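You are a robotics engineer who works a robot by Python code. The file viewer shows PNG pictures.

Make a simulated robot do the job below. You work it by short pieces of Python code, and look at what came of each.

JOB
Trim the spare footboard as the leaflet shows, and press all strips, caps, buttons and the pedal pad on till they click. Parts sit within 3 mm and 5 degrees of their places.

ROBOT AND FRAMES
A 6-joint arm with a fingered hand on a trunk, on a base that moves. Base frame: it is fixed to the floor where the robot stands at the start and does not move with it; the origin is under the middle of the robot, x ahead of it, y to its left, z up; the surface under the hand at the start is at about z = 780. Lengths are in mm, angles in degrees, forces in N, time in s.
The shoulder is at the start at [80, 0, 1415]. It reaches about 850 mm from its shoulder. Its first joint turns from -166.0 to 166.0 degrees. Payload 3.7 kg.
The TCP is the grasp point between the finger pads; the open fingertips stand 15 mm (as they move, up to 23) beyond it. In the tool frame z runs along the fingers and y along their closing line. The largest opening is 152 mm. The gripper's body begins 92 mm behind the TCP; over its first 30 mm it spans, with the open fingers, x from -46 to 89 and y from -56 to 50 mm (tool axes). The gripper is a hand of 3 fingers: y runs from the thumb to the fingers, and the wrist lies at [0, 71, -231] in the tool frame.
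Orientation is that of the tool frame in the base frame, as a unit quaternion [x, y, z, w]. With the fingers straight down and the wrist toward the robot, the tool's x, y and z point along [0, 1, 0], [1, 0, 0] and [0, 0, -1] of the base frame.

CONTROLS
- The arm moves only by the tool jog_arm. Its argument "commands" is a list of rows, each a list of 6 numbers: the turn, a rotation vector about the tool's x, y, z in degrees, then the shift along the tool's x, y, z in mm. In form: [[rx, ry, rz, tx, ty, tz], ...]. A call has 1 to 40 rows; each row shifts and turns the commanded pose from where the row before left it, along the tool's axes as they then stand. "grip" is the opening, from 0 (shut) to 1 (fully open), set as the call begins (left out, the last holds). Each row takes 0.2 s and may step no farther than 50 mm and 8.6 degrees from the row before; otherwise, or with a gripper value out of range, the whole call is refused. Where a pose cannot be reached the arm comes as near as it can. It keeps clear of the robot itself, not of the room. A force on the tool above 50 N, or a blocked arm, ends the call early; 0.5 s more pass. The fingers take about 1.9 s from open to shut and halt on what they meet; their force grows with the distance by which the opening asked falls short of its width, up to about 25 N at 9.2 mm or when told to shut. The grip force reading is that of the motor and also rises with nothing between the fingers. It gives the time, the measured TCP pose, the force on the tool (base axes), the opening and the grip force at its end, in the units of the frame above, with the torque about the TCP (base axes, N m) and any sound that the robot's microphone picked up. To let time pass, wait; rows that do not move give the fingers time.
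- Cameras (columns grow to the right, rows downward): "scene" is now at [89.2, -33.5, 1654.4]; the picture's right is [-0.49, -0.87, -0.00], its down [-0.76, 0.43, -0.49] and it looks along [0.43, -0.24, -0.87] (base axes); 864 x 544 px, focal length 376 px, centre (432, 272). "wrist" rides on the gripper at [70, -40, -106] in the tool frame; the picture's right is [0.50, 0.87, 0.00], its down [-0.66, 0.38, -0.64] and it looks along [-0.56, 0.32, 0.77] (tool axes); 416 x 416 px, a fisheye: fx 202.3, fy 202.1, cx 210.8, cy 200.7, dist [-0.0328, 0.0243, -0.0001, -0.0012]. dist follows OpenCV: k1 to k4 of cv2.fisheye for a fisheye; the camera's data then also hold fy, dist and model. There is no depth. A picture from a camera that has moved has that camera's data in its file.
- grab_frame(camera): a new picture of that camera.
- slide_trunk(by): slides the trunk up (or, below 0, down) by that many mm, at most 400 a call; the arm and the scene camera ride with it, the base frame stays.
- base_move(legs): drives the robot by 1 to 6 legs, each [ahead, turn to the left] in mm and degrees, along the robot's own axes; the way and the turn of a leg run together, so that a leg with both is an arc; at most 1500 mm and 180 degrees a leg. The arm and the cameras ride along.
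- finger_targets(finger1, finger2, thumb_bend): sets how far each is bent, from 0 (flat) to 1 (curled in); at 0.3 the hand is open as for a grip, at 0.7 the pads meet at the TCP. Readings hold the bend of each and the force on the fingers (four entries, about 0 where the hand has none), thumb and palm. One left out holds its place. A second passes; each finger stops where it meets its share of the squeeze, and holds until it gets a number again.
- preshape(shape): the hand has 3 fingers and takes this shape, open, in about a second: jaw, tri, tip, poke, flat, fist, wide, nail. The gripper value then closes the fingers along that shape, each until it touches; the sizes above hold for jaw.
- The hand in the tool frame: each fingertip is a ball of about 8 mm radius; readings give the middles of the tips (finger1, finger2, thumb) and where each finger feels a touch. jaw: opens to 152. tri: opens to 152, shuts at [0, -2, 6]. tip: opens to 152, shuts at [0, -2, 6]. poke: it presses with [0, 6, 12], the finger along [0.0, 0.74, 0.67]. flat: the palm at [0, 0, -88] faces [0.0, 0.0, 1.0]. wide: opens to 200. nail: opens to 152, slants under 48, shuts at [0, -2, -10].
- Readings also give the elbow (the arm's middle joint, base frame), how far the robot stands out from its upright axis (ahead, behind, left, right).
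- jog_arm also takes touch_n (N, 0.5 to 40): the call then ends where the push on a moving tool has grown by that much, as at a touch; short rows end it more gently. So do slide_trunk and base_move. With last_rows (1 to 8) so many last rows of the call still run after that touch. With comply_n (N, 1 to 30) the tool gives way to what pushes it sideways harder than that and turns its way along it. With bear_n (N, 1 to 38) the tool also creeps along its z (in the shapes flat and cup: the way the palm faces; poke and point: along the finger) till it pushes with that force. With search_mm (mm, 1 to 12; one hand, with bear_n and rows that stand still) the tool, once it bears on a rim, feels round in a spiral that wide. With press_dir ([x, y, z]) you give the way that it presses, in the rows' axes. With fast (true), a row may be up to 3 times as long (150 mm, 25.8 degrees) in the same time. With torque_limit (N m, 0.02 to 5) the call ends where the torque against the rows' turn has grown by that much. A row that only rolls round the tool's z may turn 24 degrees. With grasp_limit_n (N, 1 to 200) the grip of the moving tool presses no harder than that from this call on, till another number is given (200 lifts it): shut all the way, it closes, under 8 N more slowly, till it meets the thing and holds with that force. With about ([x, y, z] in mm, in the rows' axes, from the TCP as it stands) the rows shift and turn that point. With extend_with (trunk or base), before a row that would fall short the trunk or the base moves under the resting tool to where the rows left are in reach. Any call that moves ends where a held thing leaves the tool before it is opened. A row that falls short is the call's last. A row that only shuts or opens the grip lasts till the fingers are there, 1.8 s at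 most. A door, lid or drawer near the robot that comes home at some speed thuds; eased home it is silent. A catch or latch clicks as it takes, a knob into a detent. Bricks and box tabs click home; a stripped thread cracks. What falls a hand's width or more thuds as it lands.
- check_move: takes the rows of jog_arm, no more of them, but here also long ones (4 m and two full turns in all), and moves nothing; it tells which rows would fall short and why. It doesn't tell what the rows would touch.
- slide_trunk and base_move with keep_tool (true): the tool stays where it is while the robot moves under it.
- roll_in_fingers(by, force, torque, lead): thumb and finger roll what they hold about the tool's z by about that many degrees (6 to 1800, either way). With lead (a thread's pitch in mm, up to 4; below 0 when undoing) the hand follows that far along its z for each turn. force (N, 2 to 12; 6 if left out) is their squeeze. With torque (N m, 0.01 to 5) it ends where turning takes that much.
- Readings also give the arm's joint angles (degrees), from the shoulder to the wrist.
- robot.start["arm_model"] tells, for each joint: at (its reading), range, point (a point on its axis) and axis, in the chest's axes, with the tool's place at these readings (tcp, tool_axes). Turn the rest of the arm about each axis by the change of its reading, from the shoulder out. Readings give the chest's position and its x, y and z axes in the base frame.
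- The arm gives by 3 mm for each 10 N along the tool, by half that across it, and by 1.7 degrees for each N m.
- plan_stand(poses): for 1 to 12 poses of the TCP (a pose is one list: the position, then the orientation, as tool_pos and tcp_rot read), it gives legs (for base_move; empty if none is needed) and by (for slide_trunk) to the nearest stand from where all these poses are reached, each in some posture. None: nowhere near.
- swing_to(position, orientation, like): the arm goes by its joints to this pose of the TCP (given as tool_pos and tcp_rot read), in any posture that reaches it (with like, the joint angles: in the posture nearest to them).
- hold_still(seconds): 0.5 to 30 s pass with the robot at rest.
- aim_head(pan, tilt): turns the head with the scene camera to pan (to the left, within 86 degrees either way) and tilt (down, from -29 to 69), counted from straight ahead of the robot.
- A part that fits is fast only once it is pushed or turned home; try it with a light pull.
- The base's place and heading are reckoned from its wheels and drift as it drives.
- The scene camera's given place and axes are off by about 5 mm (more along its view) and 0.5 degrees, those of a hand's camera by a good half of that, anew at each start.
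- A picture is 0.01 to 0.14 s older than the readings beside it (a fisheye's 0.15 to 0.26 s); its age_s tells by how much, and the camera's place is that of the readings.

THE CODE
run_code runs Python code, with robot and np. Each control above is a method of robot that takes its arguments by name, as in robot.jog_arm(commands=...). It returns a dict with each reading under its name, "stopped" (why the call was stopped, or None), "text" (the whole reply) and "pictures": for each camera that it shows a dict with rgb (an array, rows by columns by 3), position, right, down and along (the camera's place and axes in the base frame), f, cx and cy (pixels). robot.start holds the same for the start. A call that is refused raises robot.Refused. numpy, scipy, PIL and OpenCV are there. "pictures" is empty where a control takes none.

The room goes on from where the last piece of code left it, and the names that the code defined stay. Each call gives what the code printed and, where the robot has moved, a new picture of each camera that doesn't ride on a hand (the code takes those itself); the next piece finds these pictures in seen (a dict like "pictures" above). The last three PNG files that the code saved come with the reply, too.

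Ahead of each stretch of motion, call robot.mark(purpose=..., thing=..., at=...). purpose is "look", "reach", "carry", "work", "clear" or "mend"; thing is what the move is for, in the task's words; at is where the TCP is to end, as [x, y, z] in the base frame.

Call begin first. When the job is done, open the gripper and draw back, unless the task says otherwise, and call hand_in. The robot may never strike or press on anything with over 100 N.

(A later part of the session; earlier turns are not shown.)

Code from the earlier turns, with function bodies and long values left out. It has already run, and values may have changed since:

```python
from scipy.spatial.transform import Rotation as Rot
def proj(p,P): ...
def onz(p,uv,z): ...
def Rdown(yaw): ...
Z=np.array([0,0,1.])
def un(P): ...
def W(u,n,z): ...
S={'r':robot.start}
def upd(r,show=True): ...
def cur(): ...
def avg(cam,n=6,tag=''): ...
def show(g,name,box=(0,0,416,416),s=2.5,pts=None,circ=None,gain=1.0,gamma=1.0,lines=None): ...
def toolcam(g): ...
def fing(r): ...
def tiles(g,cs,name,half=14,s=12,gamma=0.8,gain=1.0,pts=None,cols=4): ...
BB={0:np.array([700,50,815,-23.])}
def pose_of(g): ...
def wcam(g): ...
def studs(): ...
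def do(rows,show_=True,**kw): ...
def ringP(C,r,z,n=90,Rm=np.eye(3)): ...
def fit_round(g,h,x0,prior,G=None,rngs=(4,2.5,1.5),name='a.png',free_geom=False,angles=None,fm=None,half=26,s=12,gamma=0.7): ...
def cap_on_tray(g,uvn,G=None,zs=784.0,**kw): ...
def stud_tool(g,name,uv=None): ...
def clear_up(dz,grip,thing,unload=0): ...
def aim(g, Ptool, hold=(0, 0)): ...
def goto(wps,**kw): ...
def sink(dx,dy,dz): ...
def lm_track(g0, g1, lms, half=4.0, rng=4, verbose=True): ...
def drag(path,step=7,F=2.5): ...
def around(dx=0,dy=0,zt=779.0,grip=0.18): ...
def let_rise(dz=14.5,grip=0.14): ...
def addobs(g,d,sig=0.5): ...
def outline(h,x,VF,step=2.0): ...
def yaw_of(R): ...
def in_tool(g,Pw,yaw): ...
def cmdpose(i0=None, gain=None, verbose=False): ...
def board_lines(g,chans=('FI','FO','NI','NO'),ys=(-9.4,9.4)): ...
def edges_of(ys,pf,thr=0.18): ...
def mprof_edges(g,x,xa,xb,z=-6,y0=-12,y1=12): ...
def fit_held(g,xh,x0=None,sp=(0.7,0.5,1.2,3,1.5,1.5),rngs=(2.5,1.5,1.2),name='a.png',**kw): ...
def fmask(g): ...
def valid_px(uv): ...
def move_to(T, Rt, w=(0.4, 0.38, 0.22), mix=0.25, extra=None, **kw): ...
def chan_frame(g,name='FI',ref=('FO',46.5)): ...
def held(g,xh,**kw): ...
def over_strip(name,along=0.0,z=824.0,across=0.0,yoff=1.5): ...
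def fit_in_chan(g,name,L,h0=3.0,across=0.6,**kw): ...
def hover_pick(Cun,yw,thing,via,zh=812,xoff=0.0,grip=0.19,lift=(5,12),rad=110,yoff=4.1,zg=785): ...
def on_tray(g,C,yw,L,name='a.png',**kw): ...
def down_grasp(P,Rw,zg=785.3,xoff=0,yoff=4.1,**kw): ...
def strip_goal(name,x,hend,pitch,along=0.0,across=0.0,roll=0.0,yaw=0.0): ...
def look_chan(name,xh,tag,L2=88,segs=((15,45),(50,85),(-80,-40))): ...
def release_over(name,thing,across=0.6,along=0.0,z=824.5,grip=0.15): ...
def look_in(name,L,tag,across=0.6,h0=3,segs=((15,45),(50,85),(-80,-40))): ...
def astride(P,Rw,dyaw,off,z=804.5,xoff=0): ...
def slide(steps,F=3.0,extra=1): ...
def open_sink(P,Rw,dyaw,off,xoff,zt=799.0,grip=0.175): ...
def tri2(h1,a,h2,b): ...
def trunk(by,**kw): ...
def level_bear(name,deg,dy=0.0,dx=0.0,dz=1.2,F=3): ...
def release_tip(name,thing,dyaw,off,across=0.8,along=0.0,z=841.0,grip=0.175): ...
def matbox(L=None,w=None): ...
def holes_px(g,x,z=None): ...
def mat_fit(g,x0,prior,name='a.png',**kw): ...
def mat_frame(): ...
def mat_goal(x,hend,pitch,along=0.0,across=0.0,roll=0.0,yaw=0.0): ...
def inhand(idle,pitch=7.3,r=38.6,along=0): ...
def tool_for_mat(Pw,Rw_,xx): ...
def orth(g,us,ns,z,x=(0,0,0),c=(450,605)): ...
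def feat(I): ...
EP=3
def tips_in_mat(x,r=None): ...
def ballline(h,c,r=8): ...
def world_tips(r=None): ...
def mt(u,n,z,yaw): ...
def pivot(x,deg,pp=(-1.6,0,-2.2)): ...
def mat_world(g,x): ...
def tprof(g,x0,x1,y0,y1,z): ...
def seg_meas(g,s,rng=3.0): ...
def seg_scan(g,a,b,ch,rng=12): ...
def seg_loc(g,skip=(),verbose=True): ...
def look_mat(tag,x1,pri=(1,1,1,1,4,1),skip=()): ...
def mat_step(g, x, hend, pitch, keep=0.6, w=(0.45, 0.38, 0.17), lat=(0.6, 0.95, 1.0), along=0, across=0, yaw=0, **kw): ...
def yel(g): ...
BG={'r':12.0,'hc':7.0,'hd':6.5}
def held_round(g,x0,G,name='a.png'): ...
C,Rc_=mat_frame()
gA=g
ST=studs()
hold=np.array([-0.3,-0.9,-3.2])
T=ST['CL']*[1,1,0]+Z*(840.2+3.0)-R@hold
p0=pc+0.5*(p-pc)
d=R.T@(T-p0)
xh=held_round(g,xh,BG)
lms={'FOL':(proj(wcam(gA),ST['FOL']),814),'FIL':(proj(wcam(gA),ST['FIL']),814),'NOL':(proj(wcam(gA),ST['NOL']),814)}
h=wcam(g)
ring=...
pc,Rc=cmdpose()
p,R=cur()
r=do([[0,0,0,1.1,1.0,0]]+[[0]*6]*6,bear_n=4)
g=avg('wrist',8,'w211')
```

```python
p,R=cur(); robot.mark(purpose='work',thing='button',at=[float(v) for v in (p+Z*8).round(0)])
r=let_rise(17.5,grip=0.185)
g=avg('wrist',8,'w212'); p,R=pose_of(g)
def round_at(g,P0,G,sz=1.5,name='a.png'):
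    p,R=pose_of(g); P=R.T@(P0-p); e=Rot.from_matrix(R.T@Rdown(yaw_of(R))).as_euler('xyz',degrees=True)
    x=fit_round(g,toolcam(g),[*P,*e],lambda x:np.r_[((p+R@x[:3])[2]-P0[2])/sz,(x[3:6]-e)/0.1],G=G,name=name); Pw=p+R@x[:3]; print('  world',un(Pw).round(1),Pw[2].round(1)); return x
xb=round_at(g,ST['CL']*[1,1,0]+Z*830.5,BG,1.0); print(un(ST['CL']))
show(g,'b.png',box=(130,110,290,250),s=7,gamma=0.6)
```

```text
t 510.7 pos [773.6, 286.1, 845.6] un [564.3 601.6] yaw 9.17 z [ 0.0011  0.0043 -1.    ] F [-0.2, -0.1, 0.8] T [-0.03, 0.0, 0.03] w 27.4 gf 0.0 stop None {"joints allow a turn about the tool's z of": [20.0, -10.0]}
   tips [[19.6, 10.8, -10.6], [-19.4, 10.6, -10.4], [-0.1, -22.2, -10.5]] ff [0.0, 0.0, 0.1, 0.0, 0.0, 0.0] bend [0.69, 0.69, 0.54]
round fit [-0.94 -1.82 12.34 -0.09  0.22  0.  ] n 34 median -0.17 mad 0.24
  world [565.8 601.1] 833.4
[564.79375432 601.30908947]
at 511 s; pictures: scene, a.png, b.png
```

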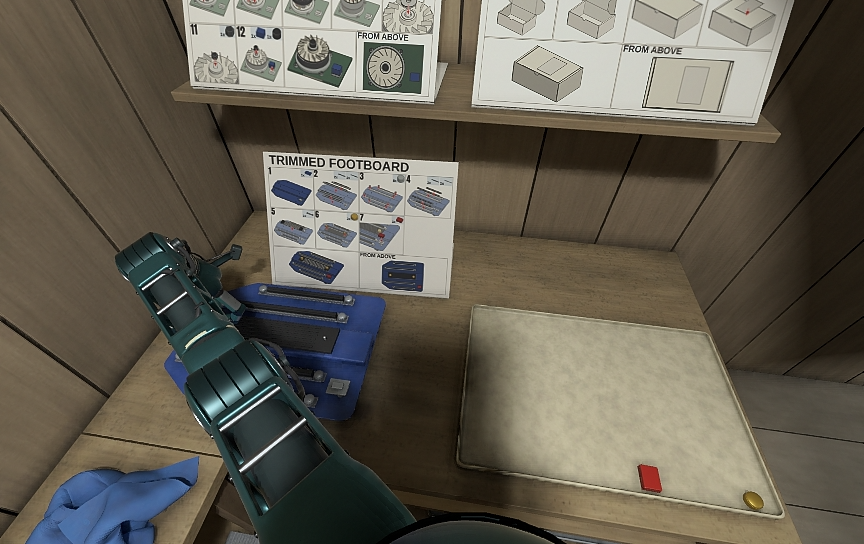

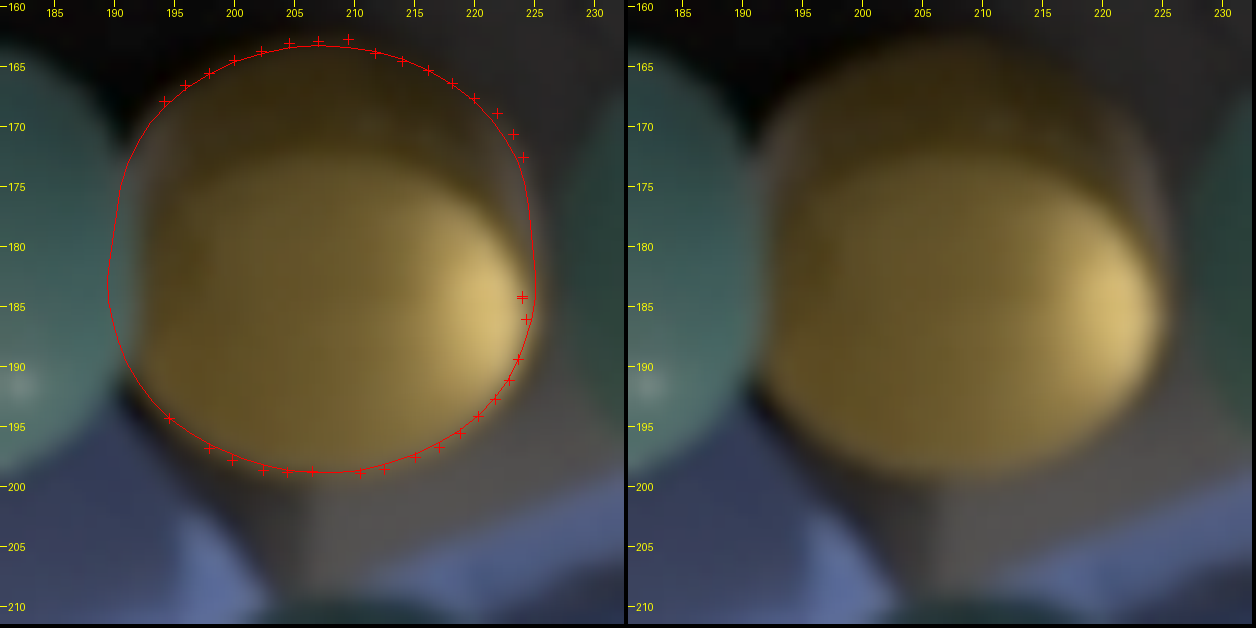

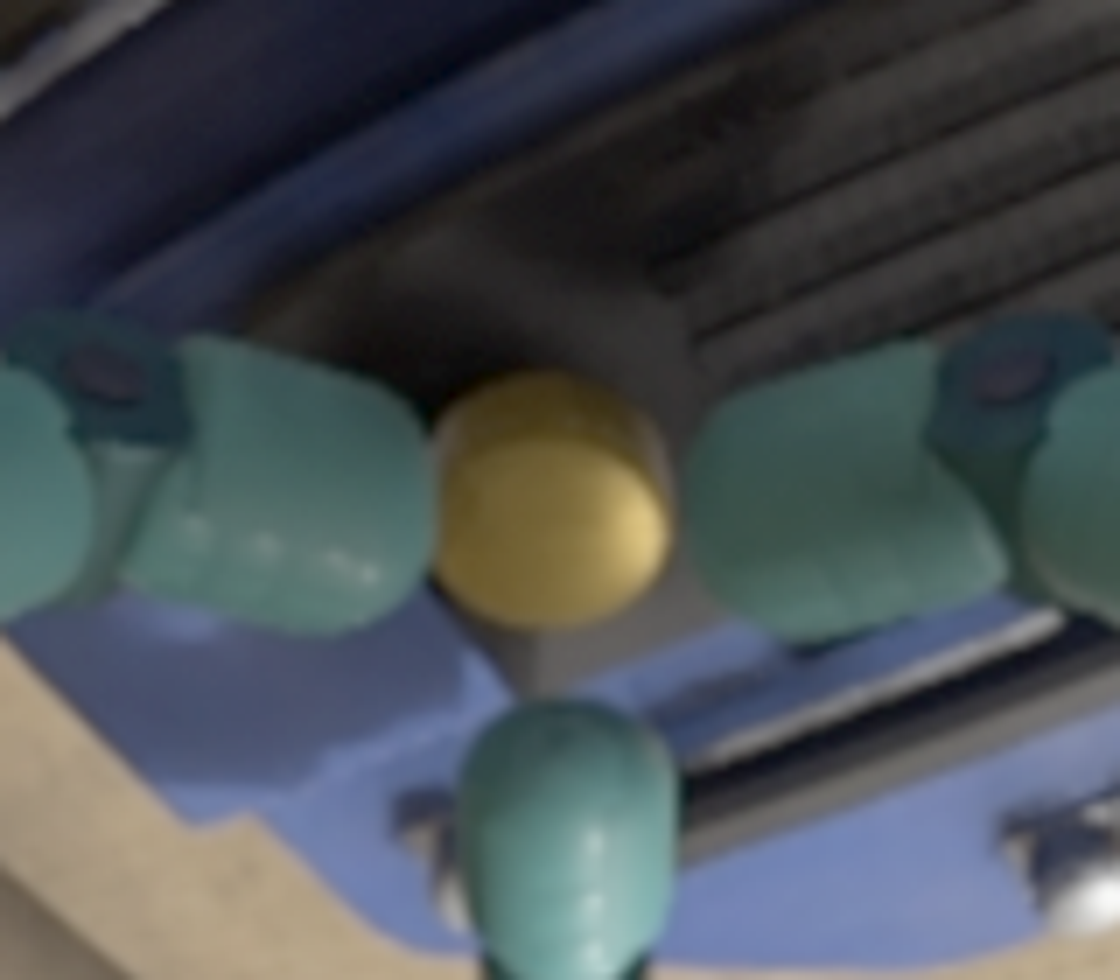

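```python
r=do([[0,0,0,-0.3,0,-1.5]]+[[0]*6]*10,bear_n=22,grip=0,grasp_limit_n=12); fing(r); print(r.get('heard'))
```

```text
t 513.4 pos [773.0, 286.7, 840.4] un [564.6 600.8] yaw 9.24 z [ 0.0147  0.0111 -0.9998] F [-6.3, -1.8, 21.7] T [0.07, 0.03, -0.01] w 0.2 gf 12.5 stop None {'mean force': [-2.19, -0.6, 8.56], 'touch': [None, [-3.0, 2.0, -6.2], None], "joints allow a turn about the tool's z of": [10.0, -10.0], 'heard': 'snap'}
   tips [[5.5, 3.1, -10.2], [-5.7, 4.2, -10.8], [0.0, -7.0, -10.7]] ff [0.0, 32.6, 0.0, 0.0, 0.1, 0.1] bend [0.76, 0.76, 0.9]
snap
at 513 s; pictures: scene
```

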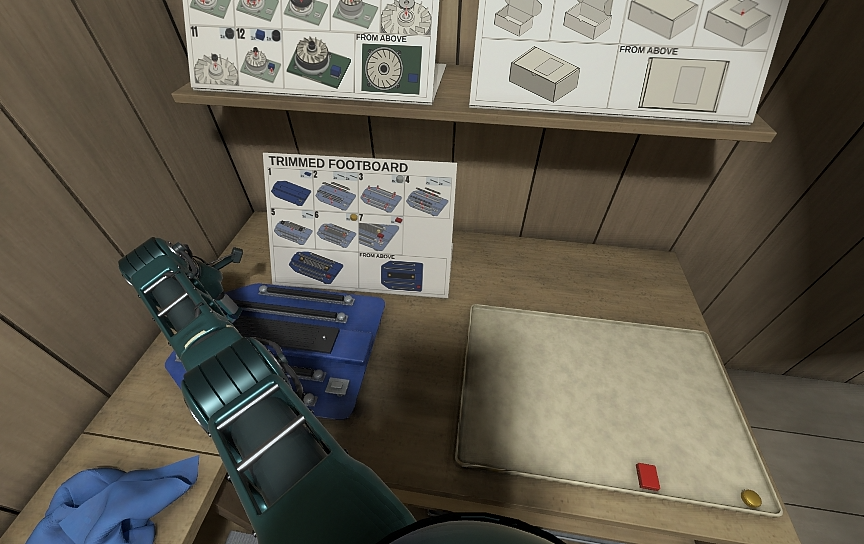

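```python
r=clear_up(24,0.075,'button',unload=14.5); fing(r)
B2=W(-396.5,455.5,784)
robot.mark(purpose='reach',thing='button',at=[float(v) for v in (B2+Z*11).round(0)])
wps=[(W(440,622,872),Rdown(-3)),(W(150,650,862),Rdown(-42)),(W(-180,590,838),Rdown(-100)),(B2+Z*40,Rdown(-143))]
goto(wps,rad=150,run=False)
```

```text
t 514.9 pos [773.9, 285.1, 865.6] un [563.5 602.3] yaw 9.08 z [-0.0015  0.0013 -1.    ] F [0.1, 0.1, -0.5] T [0.0, -0.02, 0.02] w 11.1 gf 0.0 stop None {"joints allow a turn about the tool's z of": [20.0, -10.0]}
   tips [[11.5, 6.4, -10.4], [-11.6, 7.2, -9.9], [-0.3, -14.1, -9.8]] ff [0.0, 0.1, 0.0, 0.0, 0.0, 0.0] bend [0.73, 0.73, 0.59]
max err 0.0 J6min -108 J7 -158..-127 J4min 51 elbow zmin 899 (n 381)
[[544, 605, 867], [509, 610, 868], [469, 617, 870], [428, 622, 870], [387, 627, 870], [346, 631, 869], [305, 635, 867], [264, 638, 866], [223, 640, 864], [182, 641, 862], [141, 639, 860], [100, 636, 858], [59, 632, 855], [19, 626, 852], [-22, 619, 850], [-62, 611, 847], [-102, 601, 844], [-141, 590, 841], [-180, 576, 838], [-218, 560, 836], [-255, 542, 833], [-290, 522, 831], [-325, 500, 829], [-360, 478, 826], [-384, 463, 825], [-396, 456, 824]]
at 515 s; pictures: scene
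```

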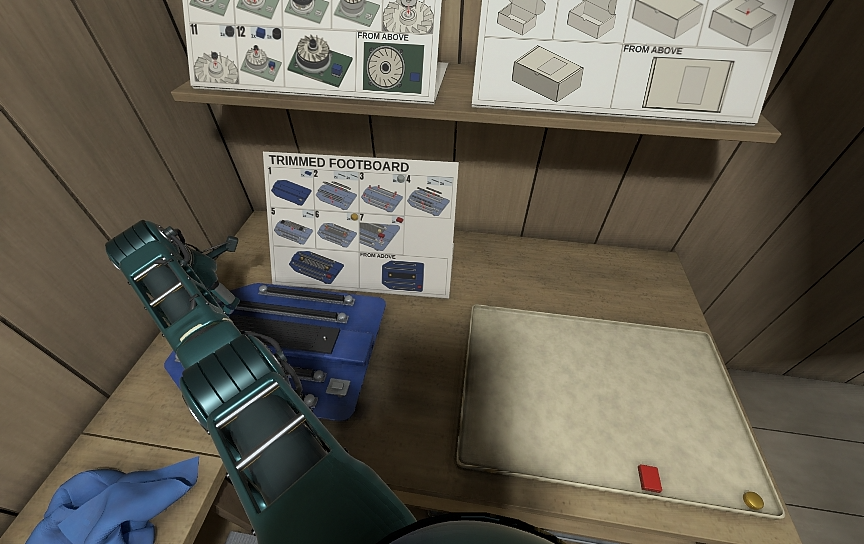

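```python
g=avg('wrist',8,'w213'); xb=round_at(g,ST['CL']*[1,1,0]+Z*828,BG,1.5,name='b.png')
r=goto(wps,rad=150)
g=avg('wrist',8,'w214'); uv=proj(wcam(g),B2+Z*5); show(g,'c.png',s=2.3,gamma=0.8,pts=[uv])
xb=cap_on_tray(g,(-396.5,455.5),G=BG)
```

```text
round fit [-0.81 -1.01 34.41  0.1   0.12 -0.  ] n 25 median -0.12 mad 0.15
  world [564.5 601.2] 831.2
max err 0.0 J6min -108 J7 -158..-127 J4min 51 elbow zmin 899 (n 381)
[[544, 605, 867], [509, 610, 868], [469, 617, 870], [428, 622, 870], [387, 627, 870], [346, 631, 869], [305, 635, 867], [264, 638, 866], [223, 640, 864], [182, 641, 862], [141, 639, 860], [100, 636, 858], [59, 632, 855], [19, 626, 852], [-22, 619, 850], [-62, 611, 847], [-102, 601, 844], [-141, 590, 841], [-180, 576, 838], [-218, 560, 836], [-255, 542, 833], [-290, 522, 831], [-325, 500, 829], [-360, 478, 826], [-384, 463, 825], [-396, 456, 824]]
t 521.2 pos [262.9, -542.5, 822.3] un [-397.7  453.1] yaw -143.08 z [-0.0054  0.0071 -1.    ] F [0.2, -0.4, -0.4] T [0.0, -0.02, -0.05] w 11.1 gf 0.0 stop None {"joints allow a turn about the tool's z of": [30.0, -50.0]}
   tips [[11.5, 6.4, -10.4], [-11.6, 7.2, -9.9], [-0.3, -14.1, -9.8]] ff [0.0, 0.0, 0.0, 0.0, 0.0, 0.0] bend [0.73, 0.73, 0.59]
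round fit [-2.880e+00  4.220e+00  3.793e+01 -3.000e-02 -4.300e-01  0.000e+00] n 22 median 0.09 mad 0.25
  world [-395.1  457.8]
at 521 s; pictures: scene, b.png, c.png, a.png
```

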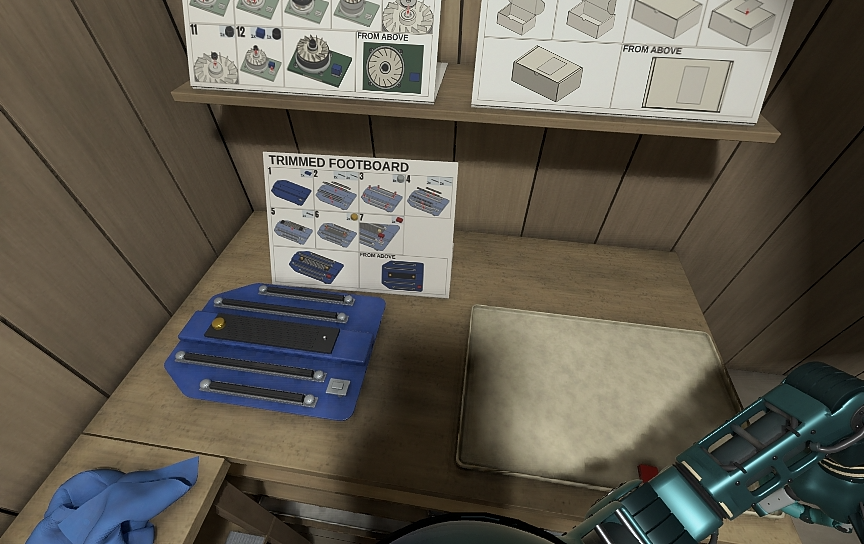

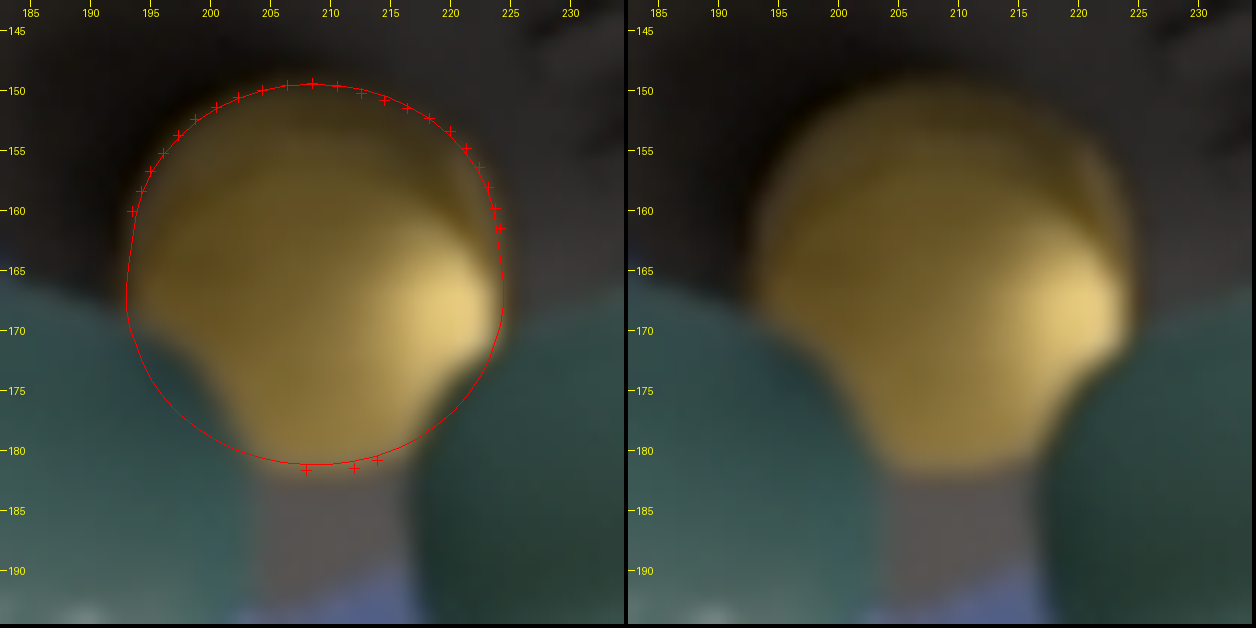

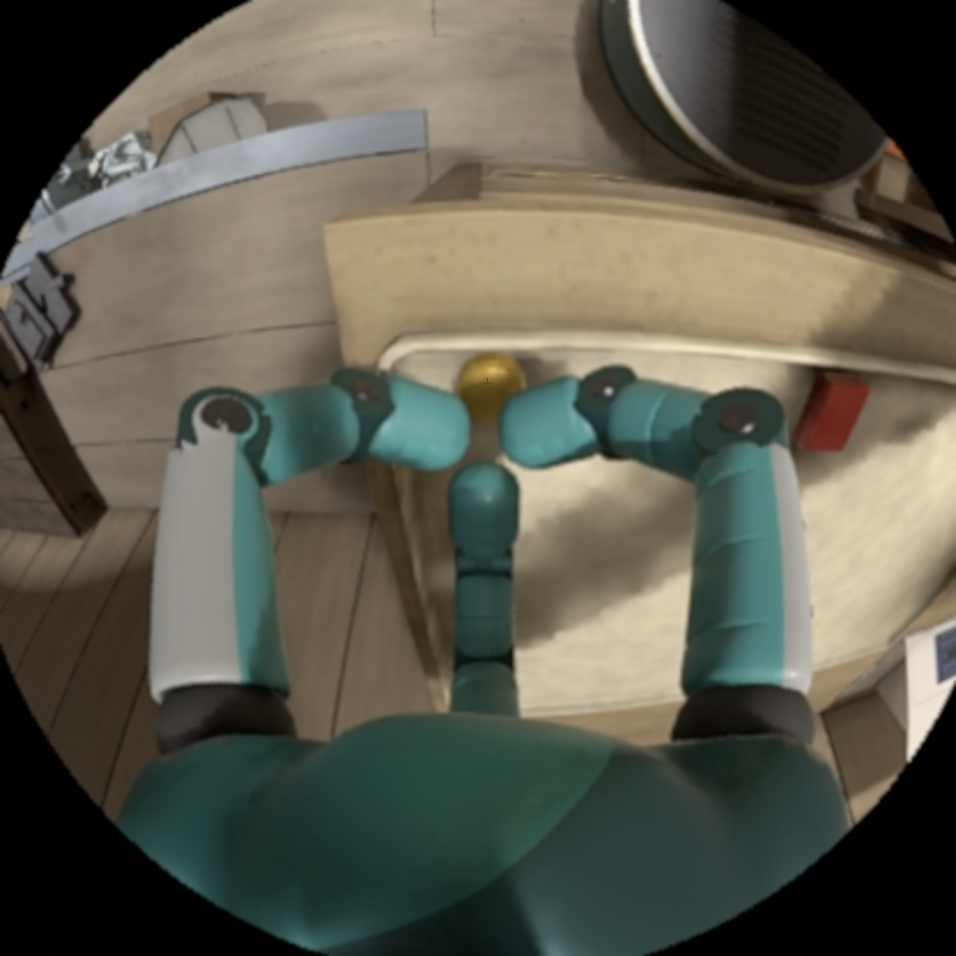

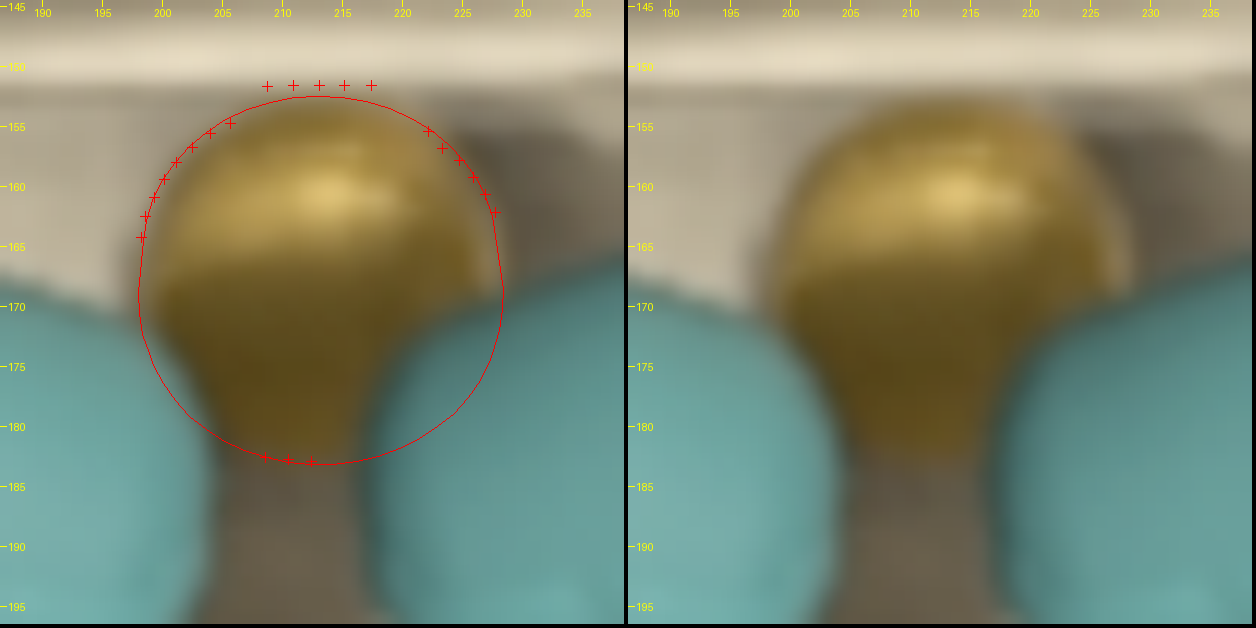

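```python
d=aim(g,xb[:3],hold=(0,-0.5)); pc,Rc=cmdpose(); D=pc[2]-800
rows=[[0,0,0,d[0]*f,d[1]*f,D*k] for f,k in ((0.5,0.3),(0.35,0.4),(0.15,0.3))]
r=do(rows+[[0,0,0,0,0,2]]*5,touch_n=2); fing(r)
g=avg('wrist',6,'w215'); xb=cap_on_tray(g,(-395.1,457.8),G=BG)
```

```text
seen [-2.9  4.2 37.9] from commanded [-1.7  2.9 39.6]
t 523.6 pos [266.1, -539.7, 793.7] un [-393.9  454.9] yaw -143.08 z [-0.0054  0.0071 -1.    ] F [-0.7, 0.0, 1.0] T [-0.02, 0.03, 0.02] w 11.4 gf 0.0 stop stopped in row 8: the force on the tool changed by as much as was asked; the commanded pose now lies on the row's line, as far along as the tool got {'touch': [None, [-7.7, 1.8, -3.4], None], "joints allow a turn about the tool's z of": [40.0, -50.0], 'stopped in row 8': "the force on the tool changed by as much as was asked; the commanded pose now lies on the row's line, as far along as the tool got"}
   tips [[11.5, 6.4, -10.4], [-11.6, 7.2, -9.9], [-0.3, -14.1, -9.8]] ff [0.0, 0.7, 0.0, 0.1, 0.0, 0.0] bend [0.73, 0.73, 0.59]
round fit [-2.02 -0.88  9.13 -0.02 -0.49  0.  ] n 8 median -0.06 mad 0.28
  world [-395.6  456.8]
at 524 s; pictures: scene, a.png
```

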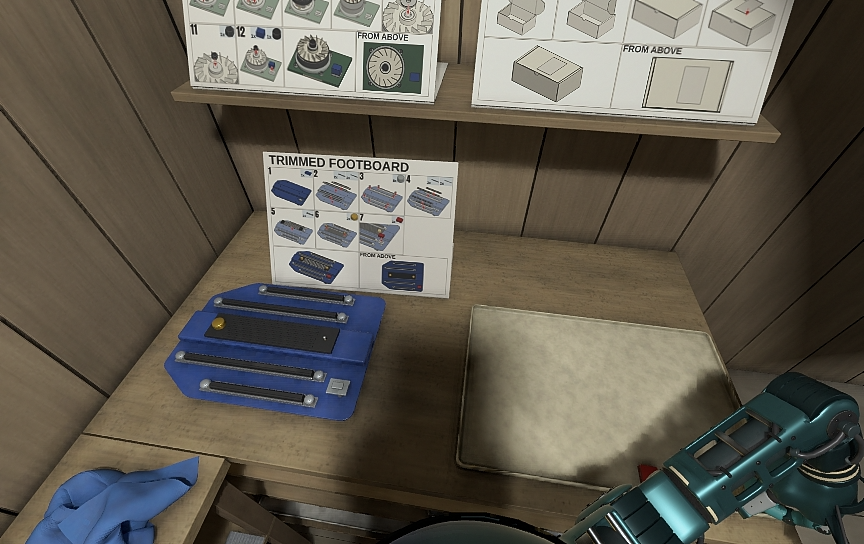

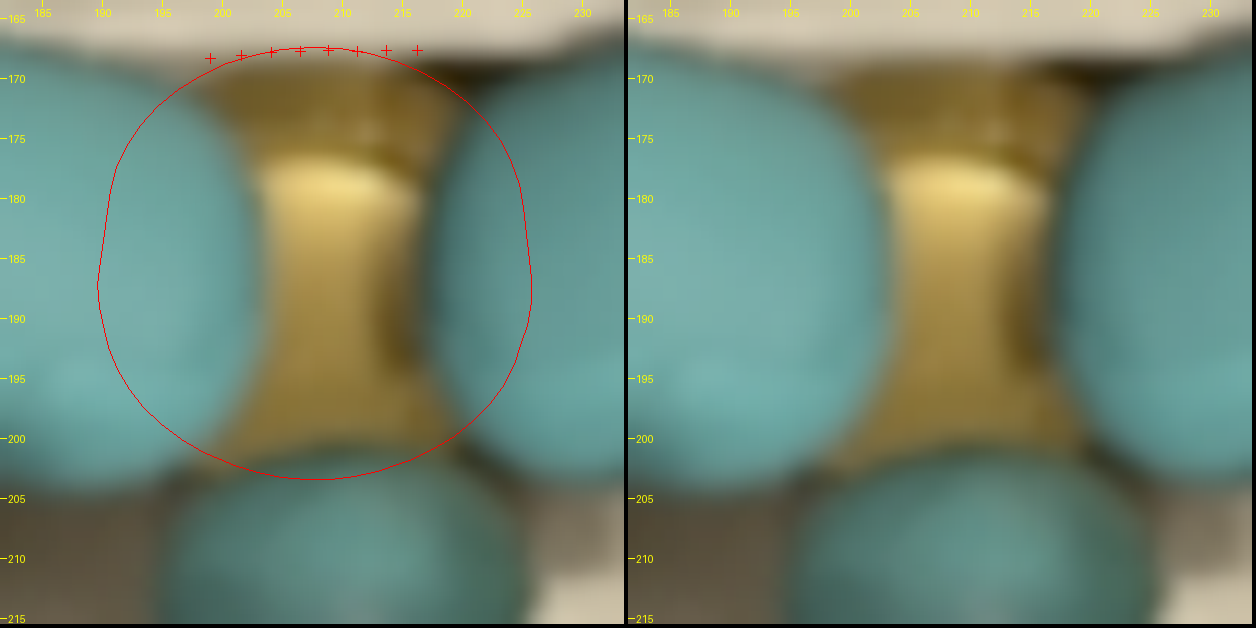

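```python
robot.mark(purpose='work',thing='button',at=[float(v) for v in W(-378,479,794).round(0)])
r=drag([(-378,480)],F=3)
g=avg('wrist',6,'w216'); p,R=cur(); xb=cap_on_tray(g,un(p),G=BG); show(g,'b.png',box=(110,100,310,280),s=5.5,gamma=0.7)
```

```text
7
t 525.5 pos [292.7, -533.0, 792.6] un [-377.3  476.8] yaw -143.08 z [-0.0063  0.0054 -1.    ] F [-1.3, 0.3, 1.9] T [0.0, -0.02, 0.02] w 11.6 gf 0.1 stop None {'touch': [None, [-7.8, 1.5, -2.7], None], "joints allow a turn about the tool's z of": [30.0, -50.0]}
   tips [[11.5, 6.4, -10.4], [-11.6, 7.2, -9.9], [-0.3, -14.1, -9.8]] ff [0.0, 2.5, 0.0, 0.0, 0.1, 0.0] bend [0.73, 0.73, 0.59]
round fit [-2.54 -0.17  8.93 -0.1  -0.4   0.  ] n 7 median 0.01 mad 0.12
  world [-379.   479.2]
at 526 s; pictures: scene, a.png, b.png
```

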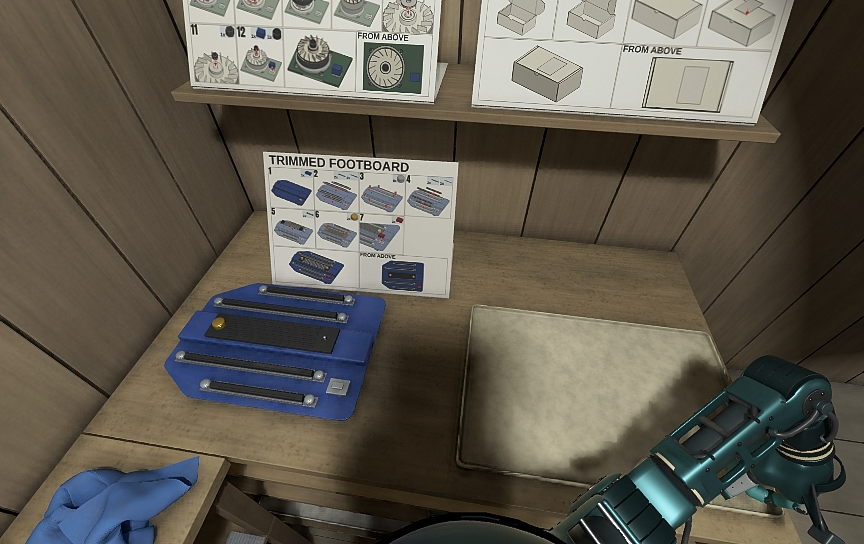

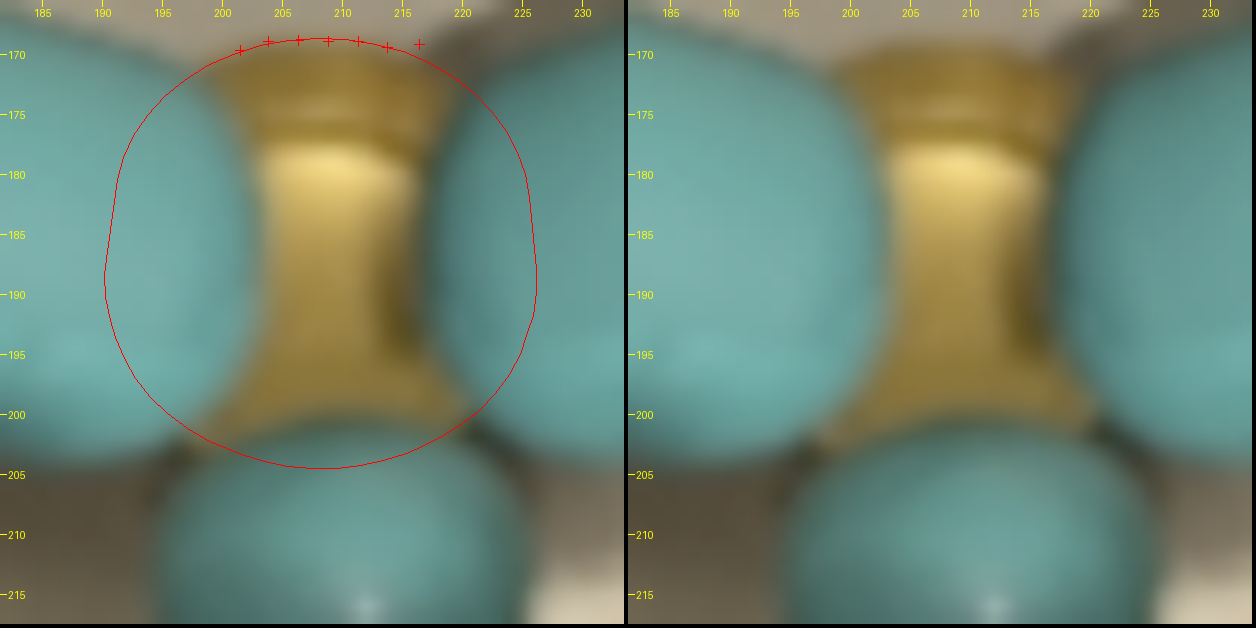

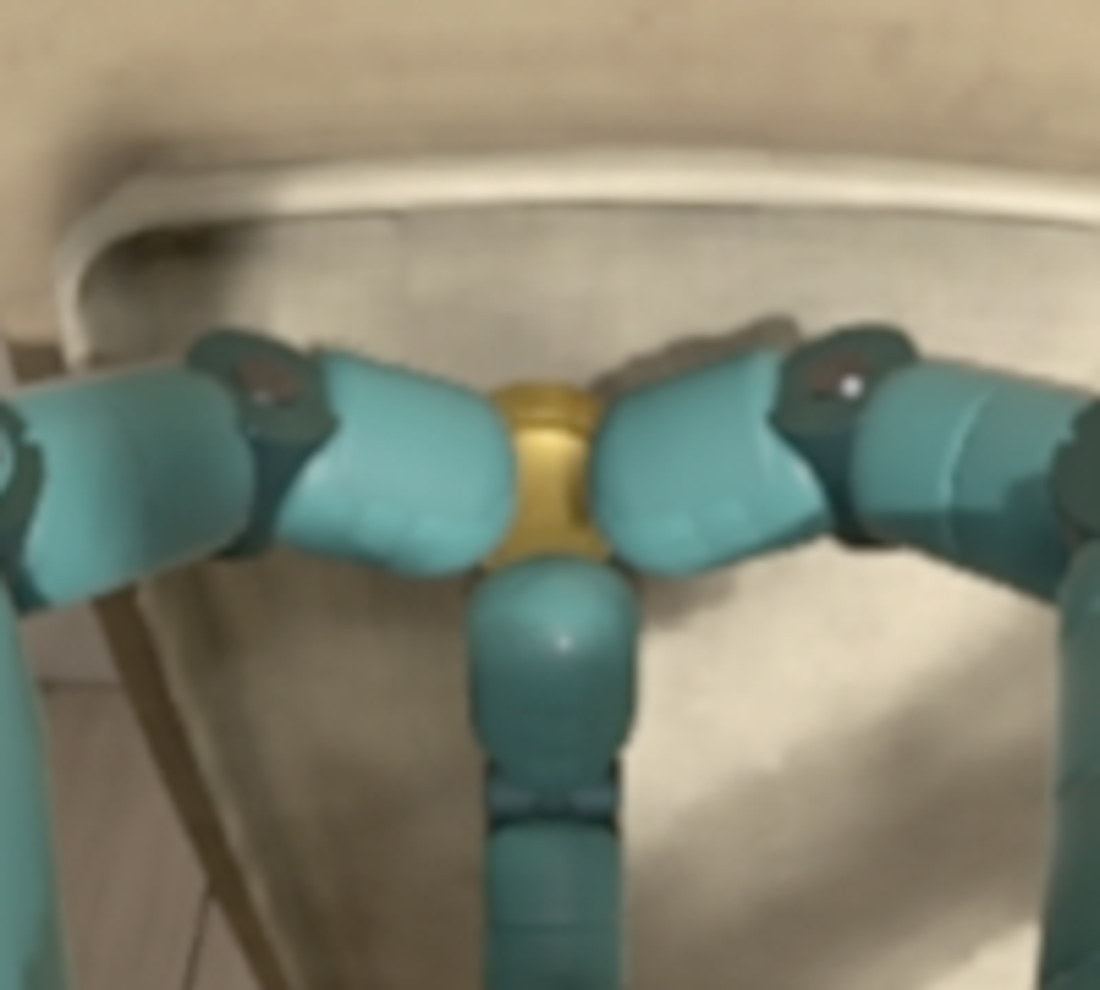

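```python
d=aim(g,xb[:3],hold=(0,-0.5))
robot.mark(purpose='reach',thing='button',at=[float(v) for v in W(-379,479,782).round(0)])
r=around(d[0],d[1],zt=779.5,grip=0.22)
g=avg('wrist',6,'w217'); xb=cap_on_tray(g,(-379,479.2),G=BG)
```

```text
seen [-2.5 -0.2  8.9] from commanded [-0.1 -1.2  7.3]
t 527.2 pos [294.3, -536.2, 794.9] un [-379.7  479.6] yaw -142.98 z [ 0.0036 -0.0063 -1.    ] F [2.6, -3.6, 7.1] T [-0.01, -0.17, 0.01] w 34.7 gf 0.1 stop stopped in row 6: the force on the tool changed by as much as was asked; the commanded pose now lies on the row's line, as far along as the tool got {'touch': [None, [-19.5, 11.2, -0.5], None], "joints allow a turn about the tool's z of": [40.0, -50.0], 'stopped in row 6': "the force on the tool changed by as much as was asked; the commanded pose now lies on the row's line, as far along as the tool got"}
   tips [[20.8, 11.6, -10.2], [-24.3, 13.8, -8.5], [0.2, -24.5, -10.0]] ff [0.0, 6.9, 0.1, 0.0, 0.1, 0.0] bend [0.67, 0.65, 0.53]
round fit [ 4.700e-01  2.490e+00  1.088e+01  1.000e-02  4.100e-01 -0.000e+00] n 17 median 0.01 mad 0.47
  world [-377.2  480.5]
at 527 s; pictures: scene, a.png
```

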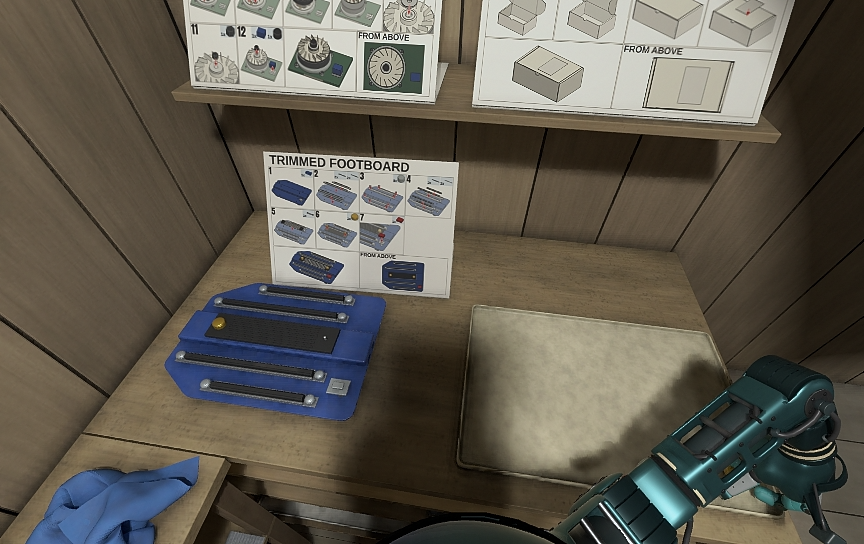

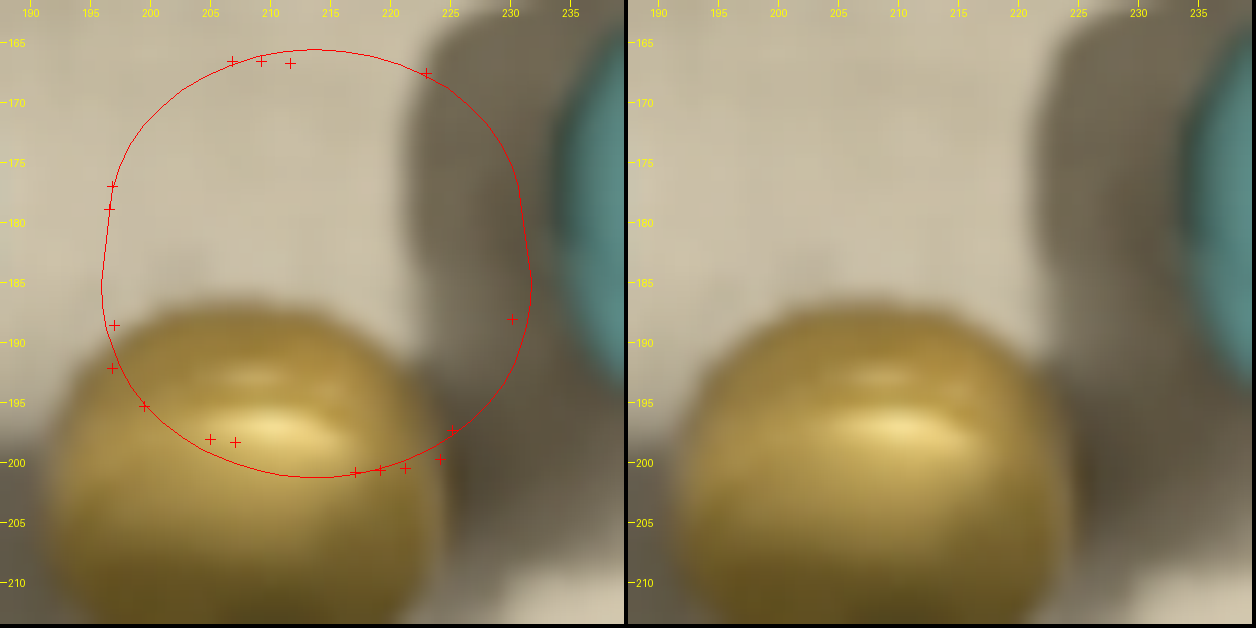

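```python
P=onz(wcam(g),(208,204),790); xb=cap_on_tray(g,un(P),G=BG); show(g,'b.png',box=(110,100,310,280),s=5.5,gamma=0.7)
pc,Rc=cmdpose(); print(un(pc),pc[2])
```

```text
round fit [-1.659e+01  7.370e+00  1.100e+01  1.000e-02  4.100e-01 -0.000e+00] n 35 median -0.00 mad 0.11
  world [-381.5  497.7]
[-378.57112408  479.40155059] 790.2139999999999
at 527 s; pictures: a.png, b.png
```

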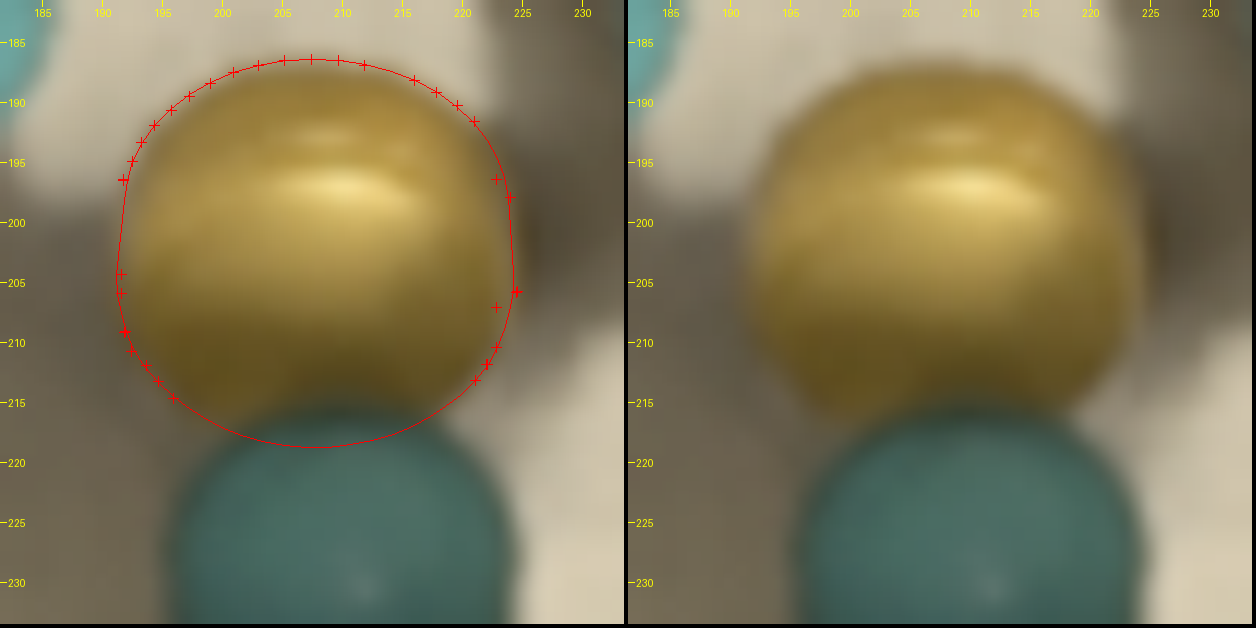

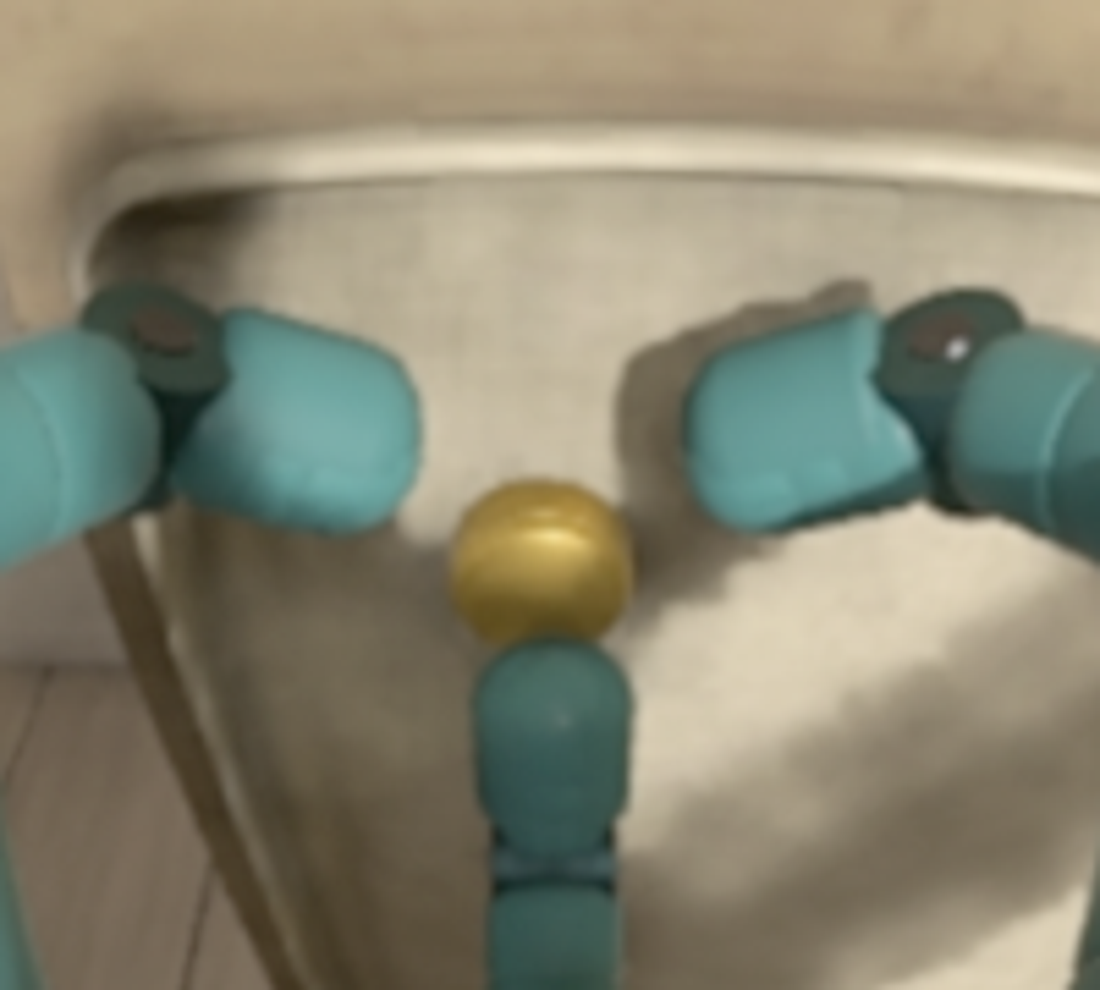

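```python
d=aim(g,xb[:3],hold=(0,-0.5))
robot.mark(purpose='mend',thing='button',at=[float(v) for v in W(-381.5,497.7,782).round(0)])
r=do([[0,0,0,0,0,-7],[0,0,0,d[0]*0.08,d[1]*0.08,-4],[0,0,0,d[0]*0.55,d[1]*0.55,0],[0,0,0,d[0]*0.37,d[1]*0.37,2]]); fing(r)
g=avg('wrist',6,'w218'); xb=cap_on_tray(g,(-381.5,497.7),G=BG)
d=aim(g,xb[:3],hold=(0,-0.5))
if np.hypot(*d[:2])<4 and np.hypot(*xb[:2])<4:
    pc,Rc=cmdpose(); p,R=cur(); D=(pc[2]+p[2])/2-780.5; print(D)
    r=do([[0,0,0,d[0]*0.6,d[1]*0.6,D*0.3],[0,0,0,d[0]*0.4,d[1]*0.4,D*0.45],[0,0,0,0,0,D*0.25]]); fing(r)
    g=avg('wrist',6,'w219'); xb=cap_on_tray(g,(-381.5,497.7),G=BG)
```

```text
seen [-16.6   7.4  11. ] from commanded [-17.3   6.7   6.1]
t 528.5 pos [308.4, -543.0, 799.6] un [-380.5  495.2] yaw -143.13 z [-0.0018  0.0054 -1.    ] F [-0.3, 0.1, -0.8] T [0.0, 0.01, 0.0] w 33.1 gf 0.1 stop None {"joints allow a turn about the tool's z of": [40.0, -50.0]}
   tips [[20.8, 11.6, -10.2], [-21.1, 11.3, -8.9], [0.2, -24.5, -10.0]] ff [0.0, 0.0, 0.1, 0.1, 0.1, 0.0] bend [0.67, 0.66, 0.53]
round fit [ 0.91  0.11 16.22  0.11 -0.31 -0.  ] n 46 median 0.00 mad 0.14
  world [-380.3  494.6]
seen [ 0.9  0.1 16.2] from commanded [ 2.7 -0.8 15.3]
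18.922613886504678
t 529.5 pos [306.7, -542.8, 782.5] un [-380.9  493.5] yaw -143.13 z [-9.0e-04  2.7e-03 -1.0e+00] F [-0.7, -0.4, 0.5] T [0.0, -0.06, 0.03] w 33.3 gf 0.1 stop None {'touch': [None, [-20.0, 10.7, -1.0], None], "joints allow a turn about the tool's z of": [40.0, -50.0]}
   tips [[20.8, 11.6, -10.2], [-22.1, 12.0, -9.4], [0.2, -24.5, -10.0]] ff [0.0, 1.3, 0.0, 0.0, 0.0, 0.0] bend [0.67, 0.67, 0.53]
round fit [-6.31  3.5  -1.13  0.02 -0.16 -0.  ] n 25 median 0.04 mad 0.10
  world [-381.1  500. ]
at 529 s; pictures: scene, a.png
```

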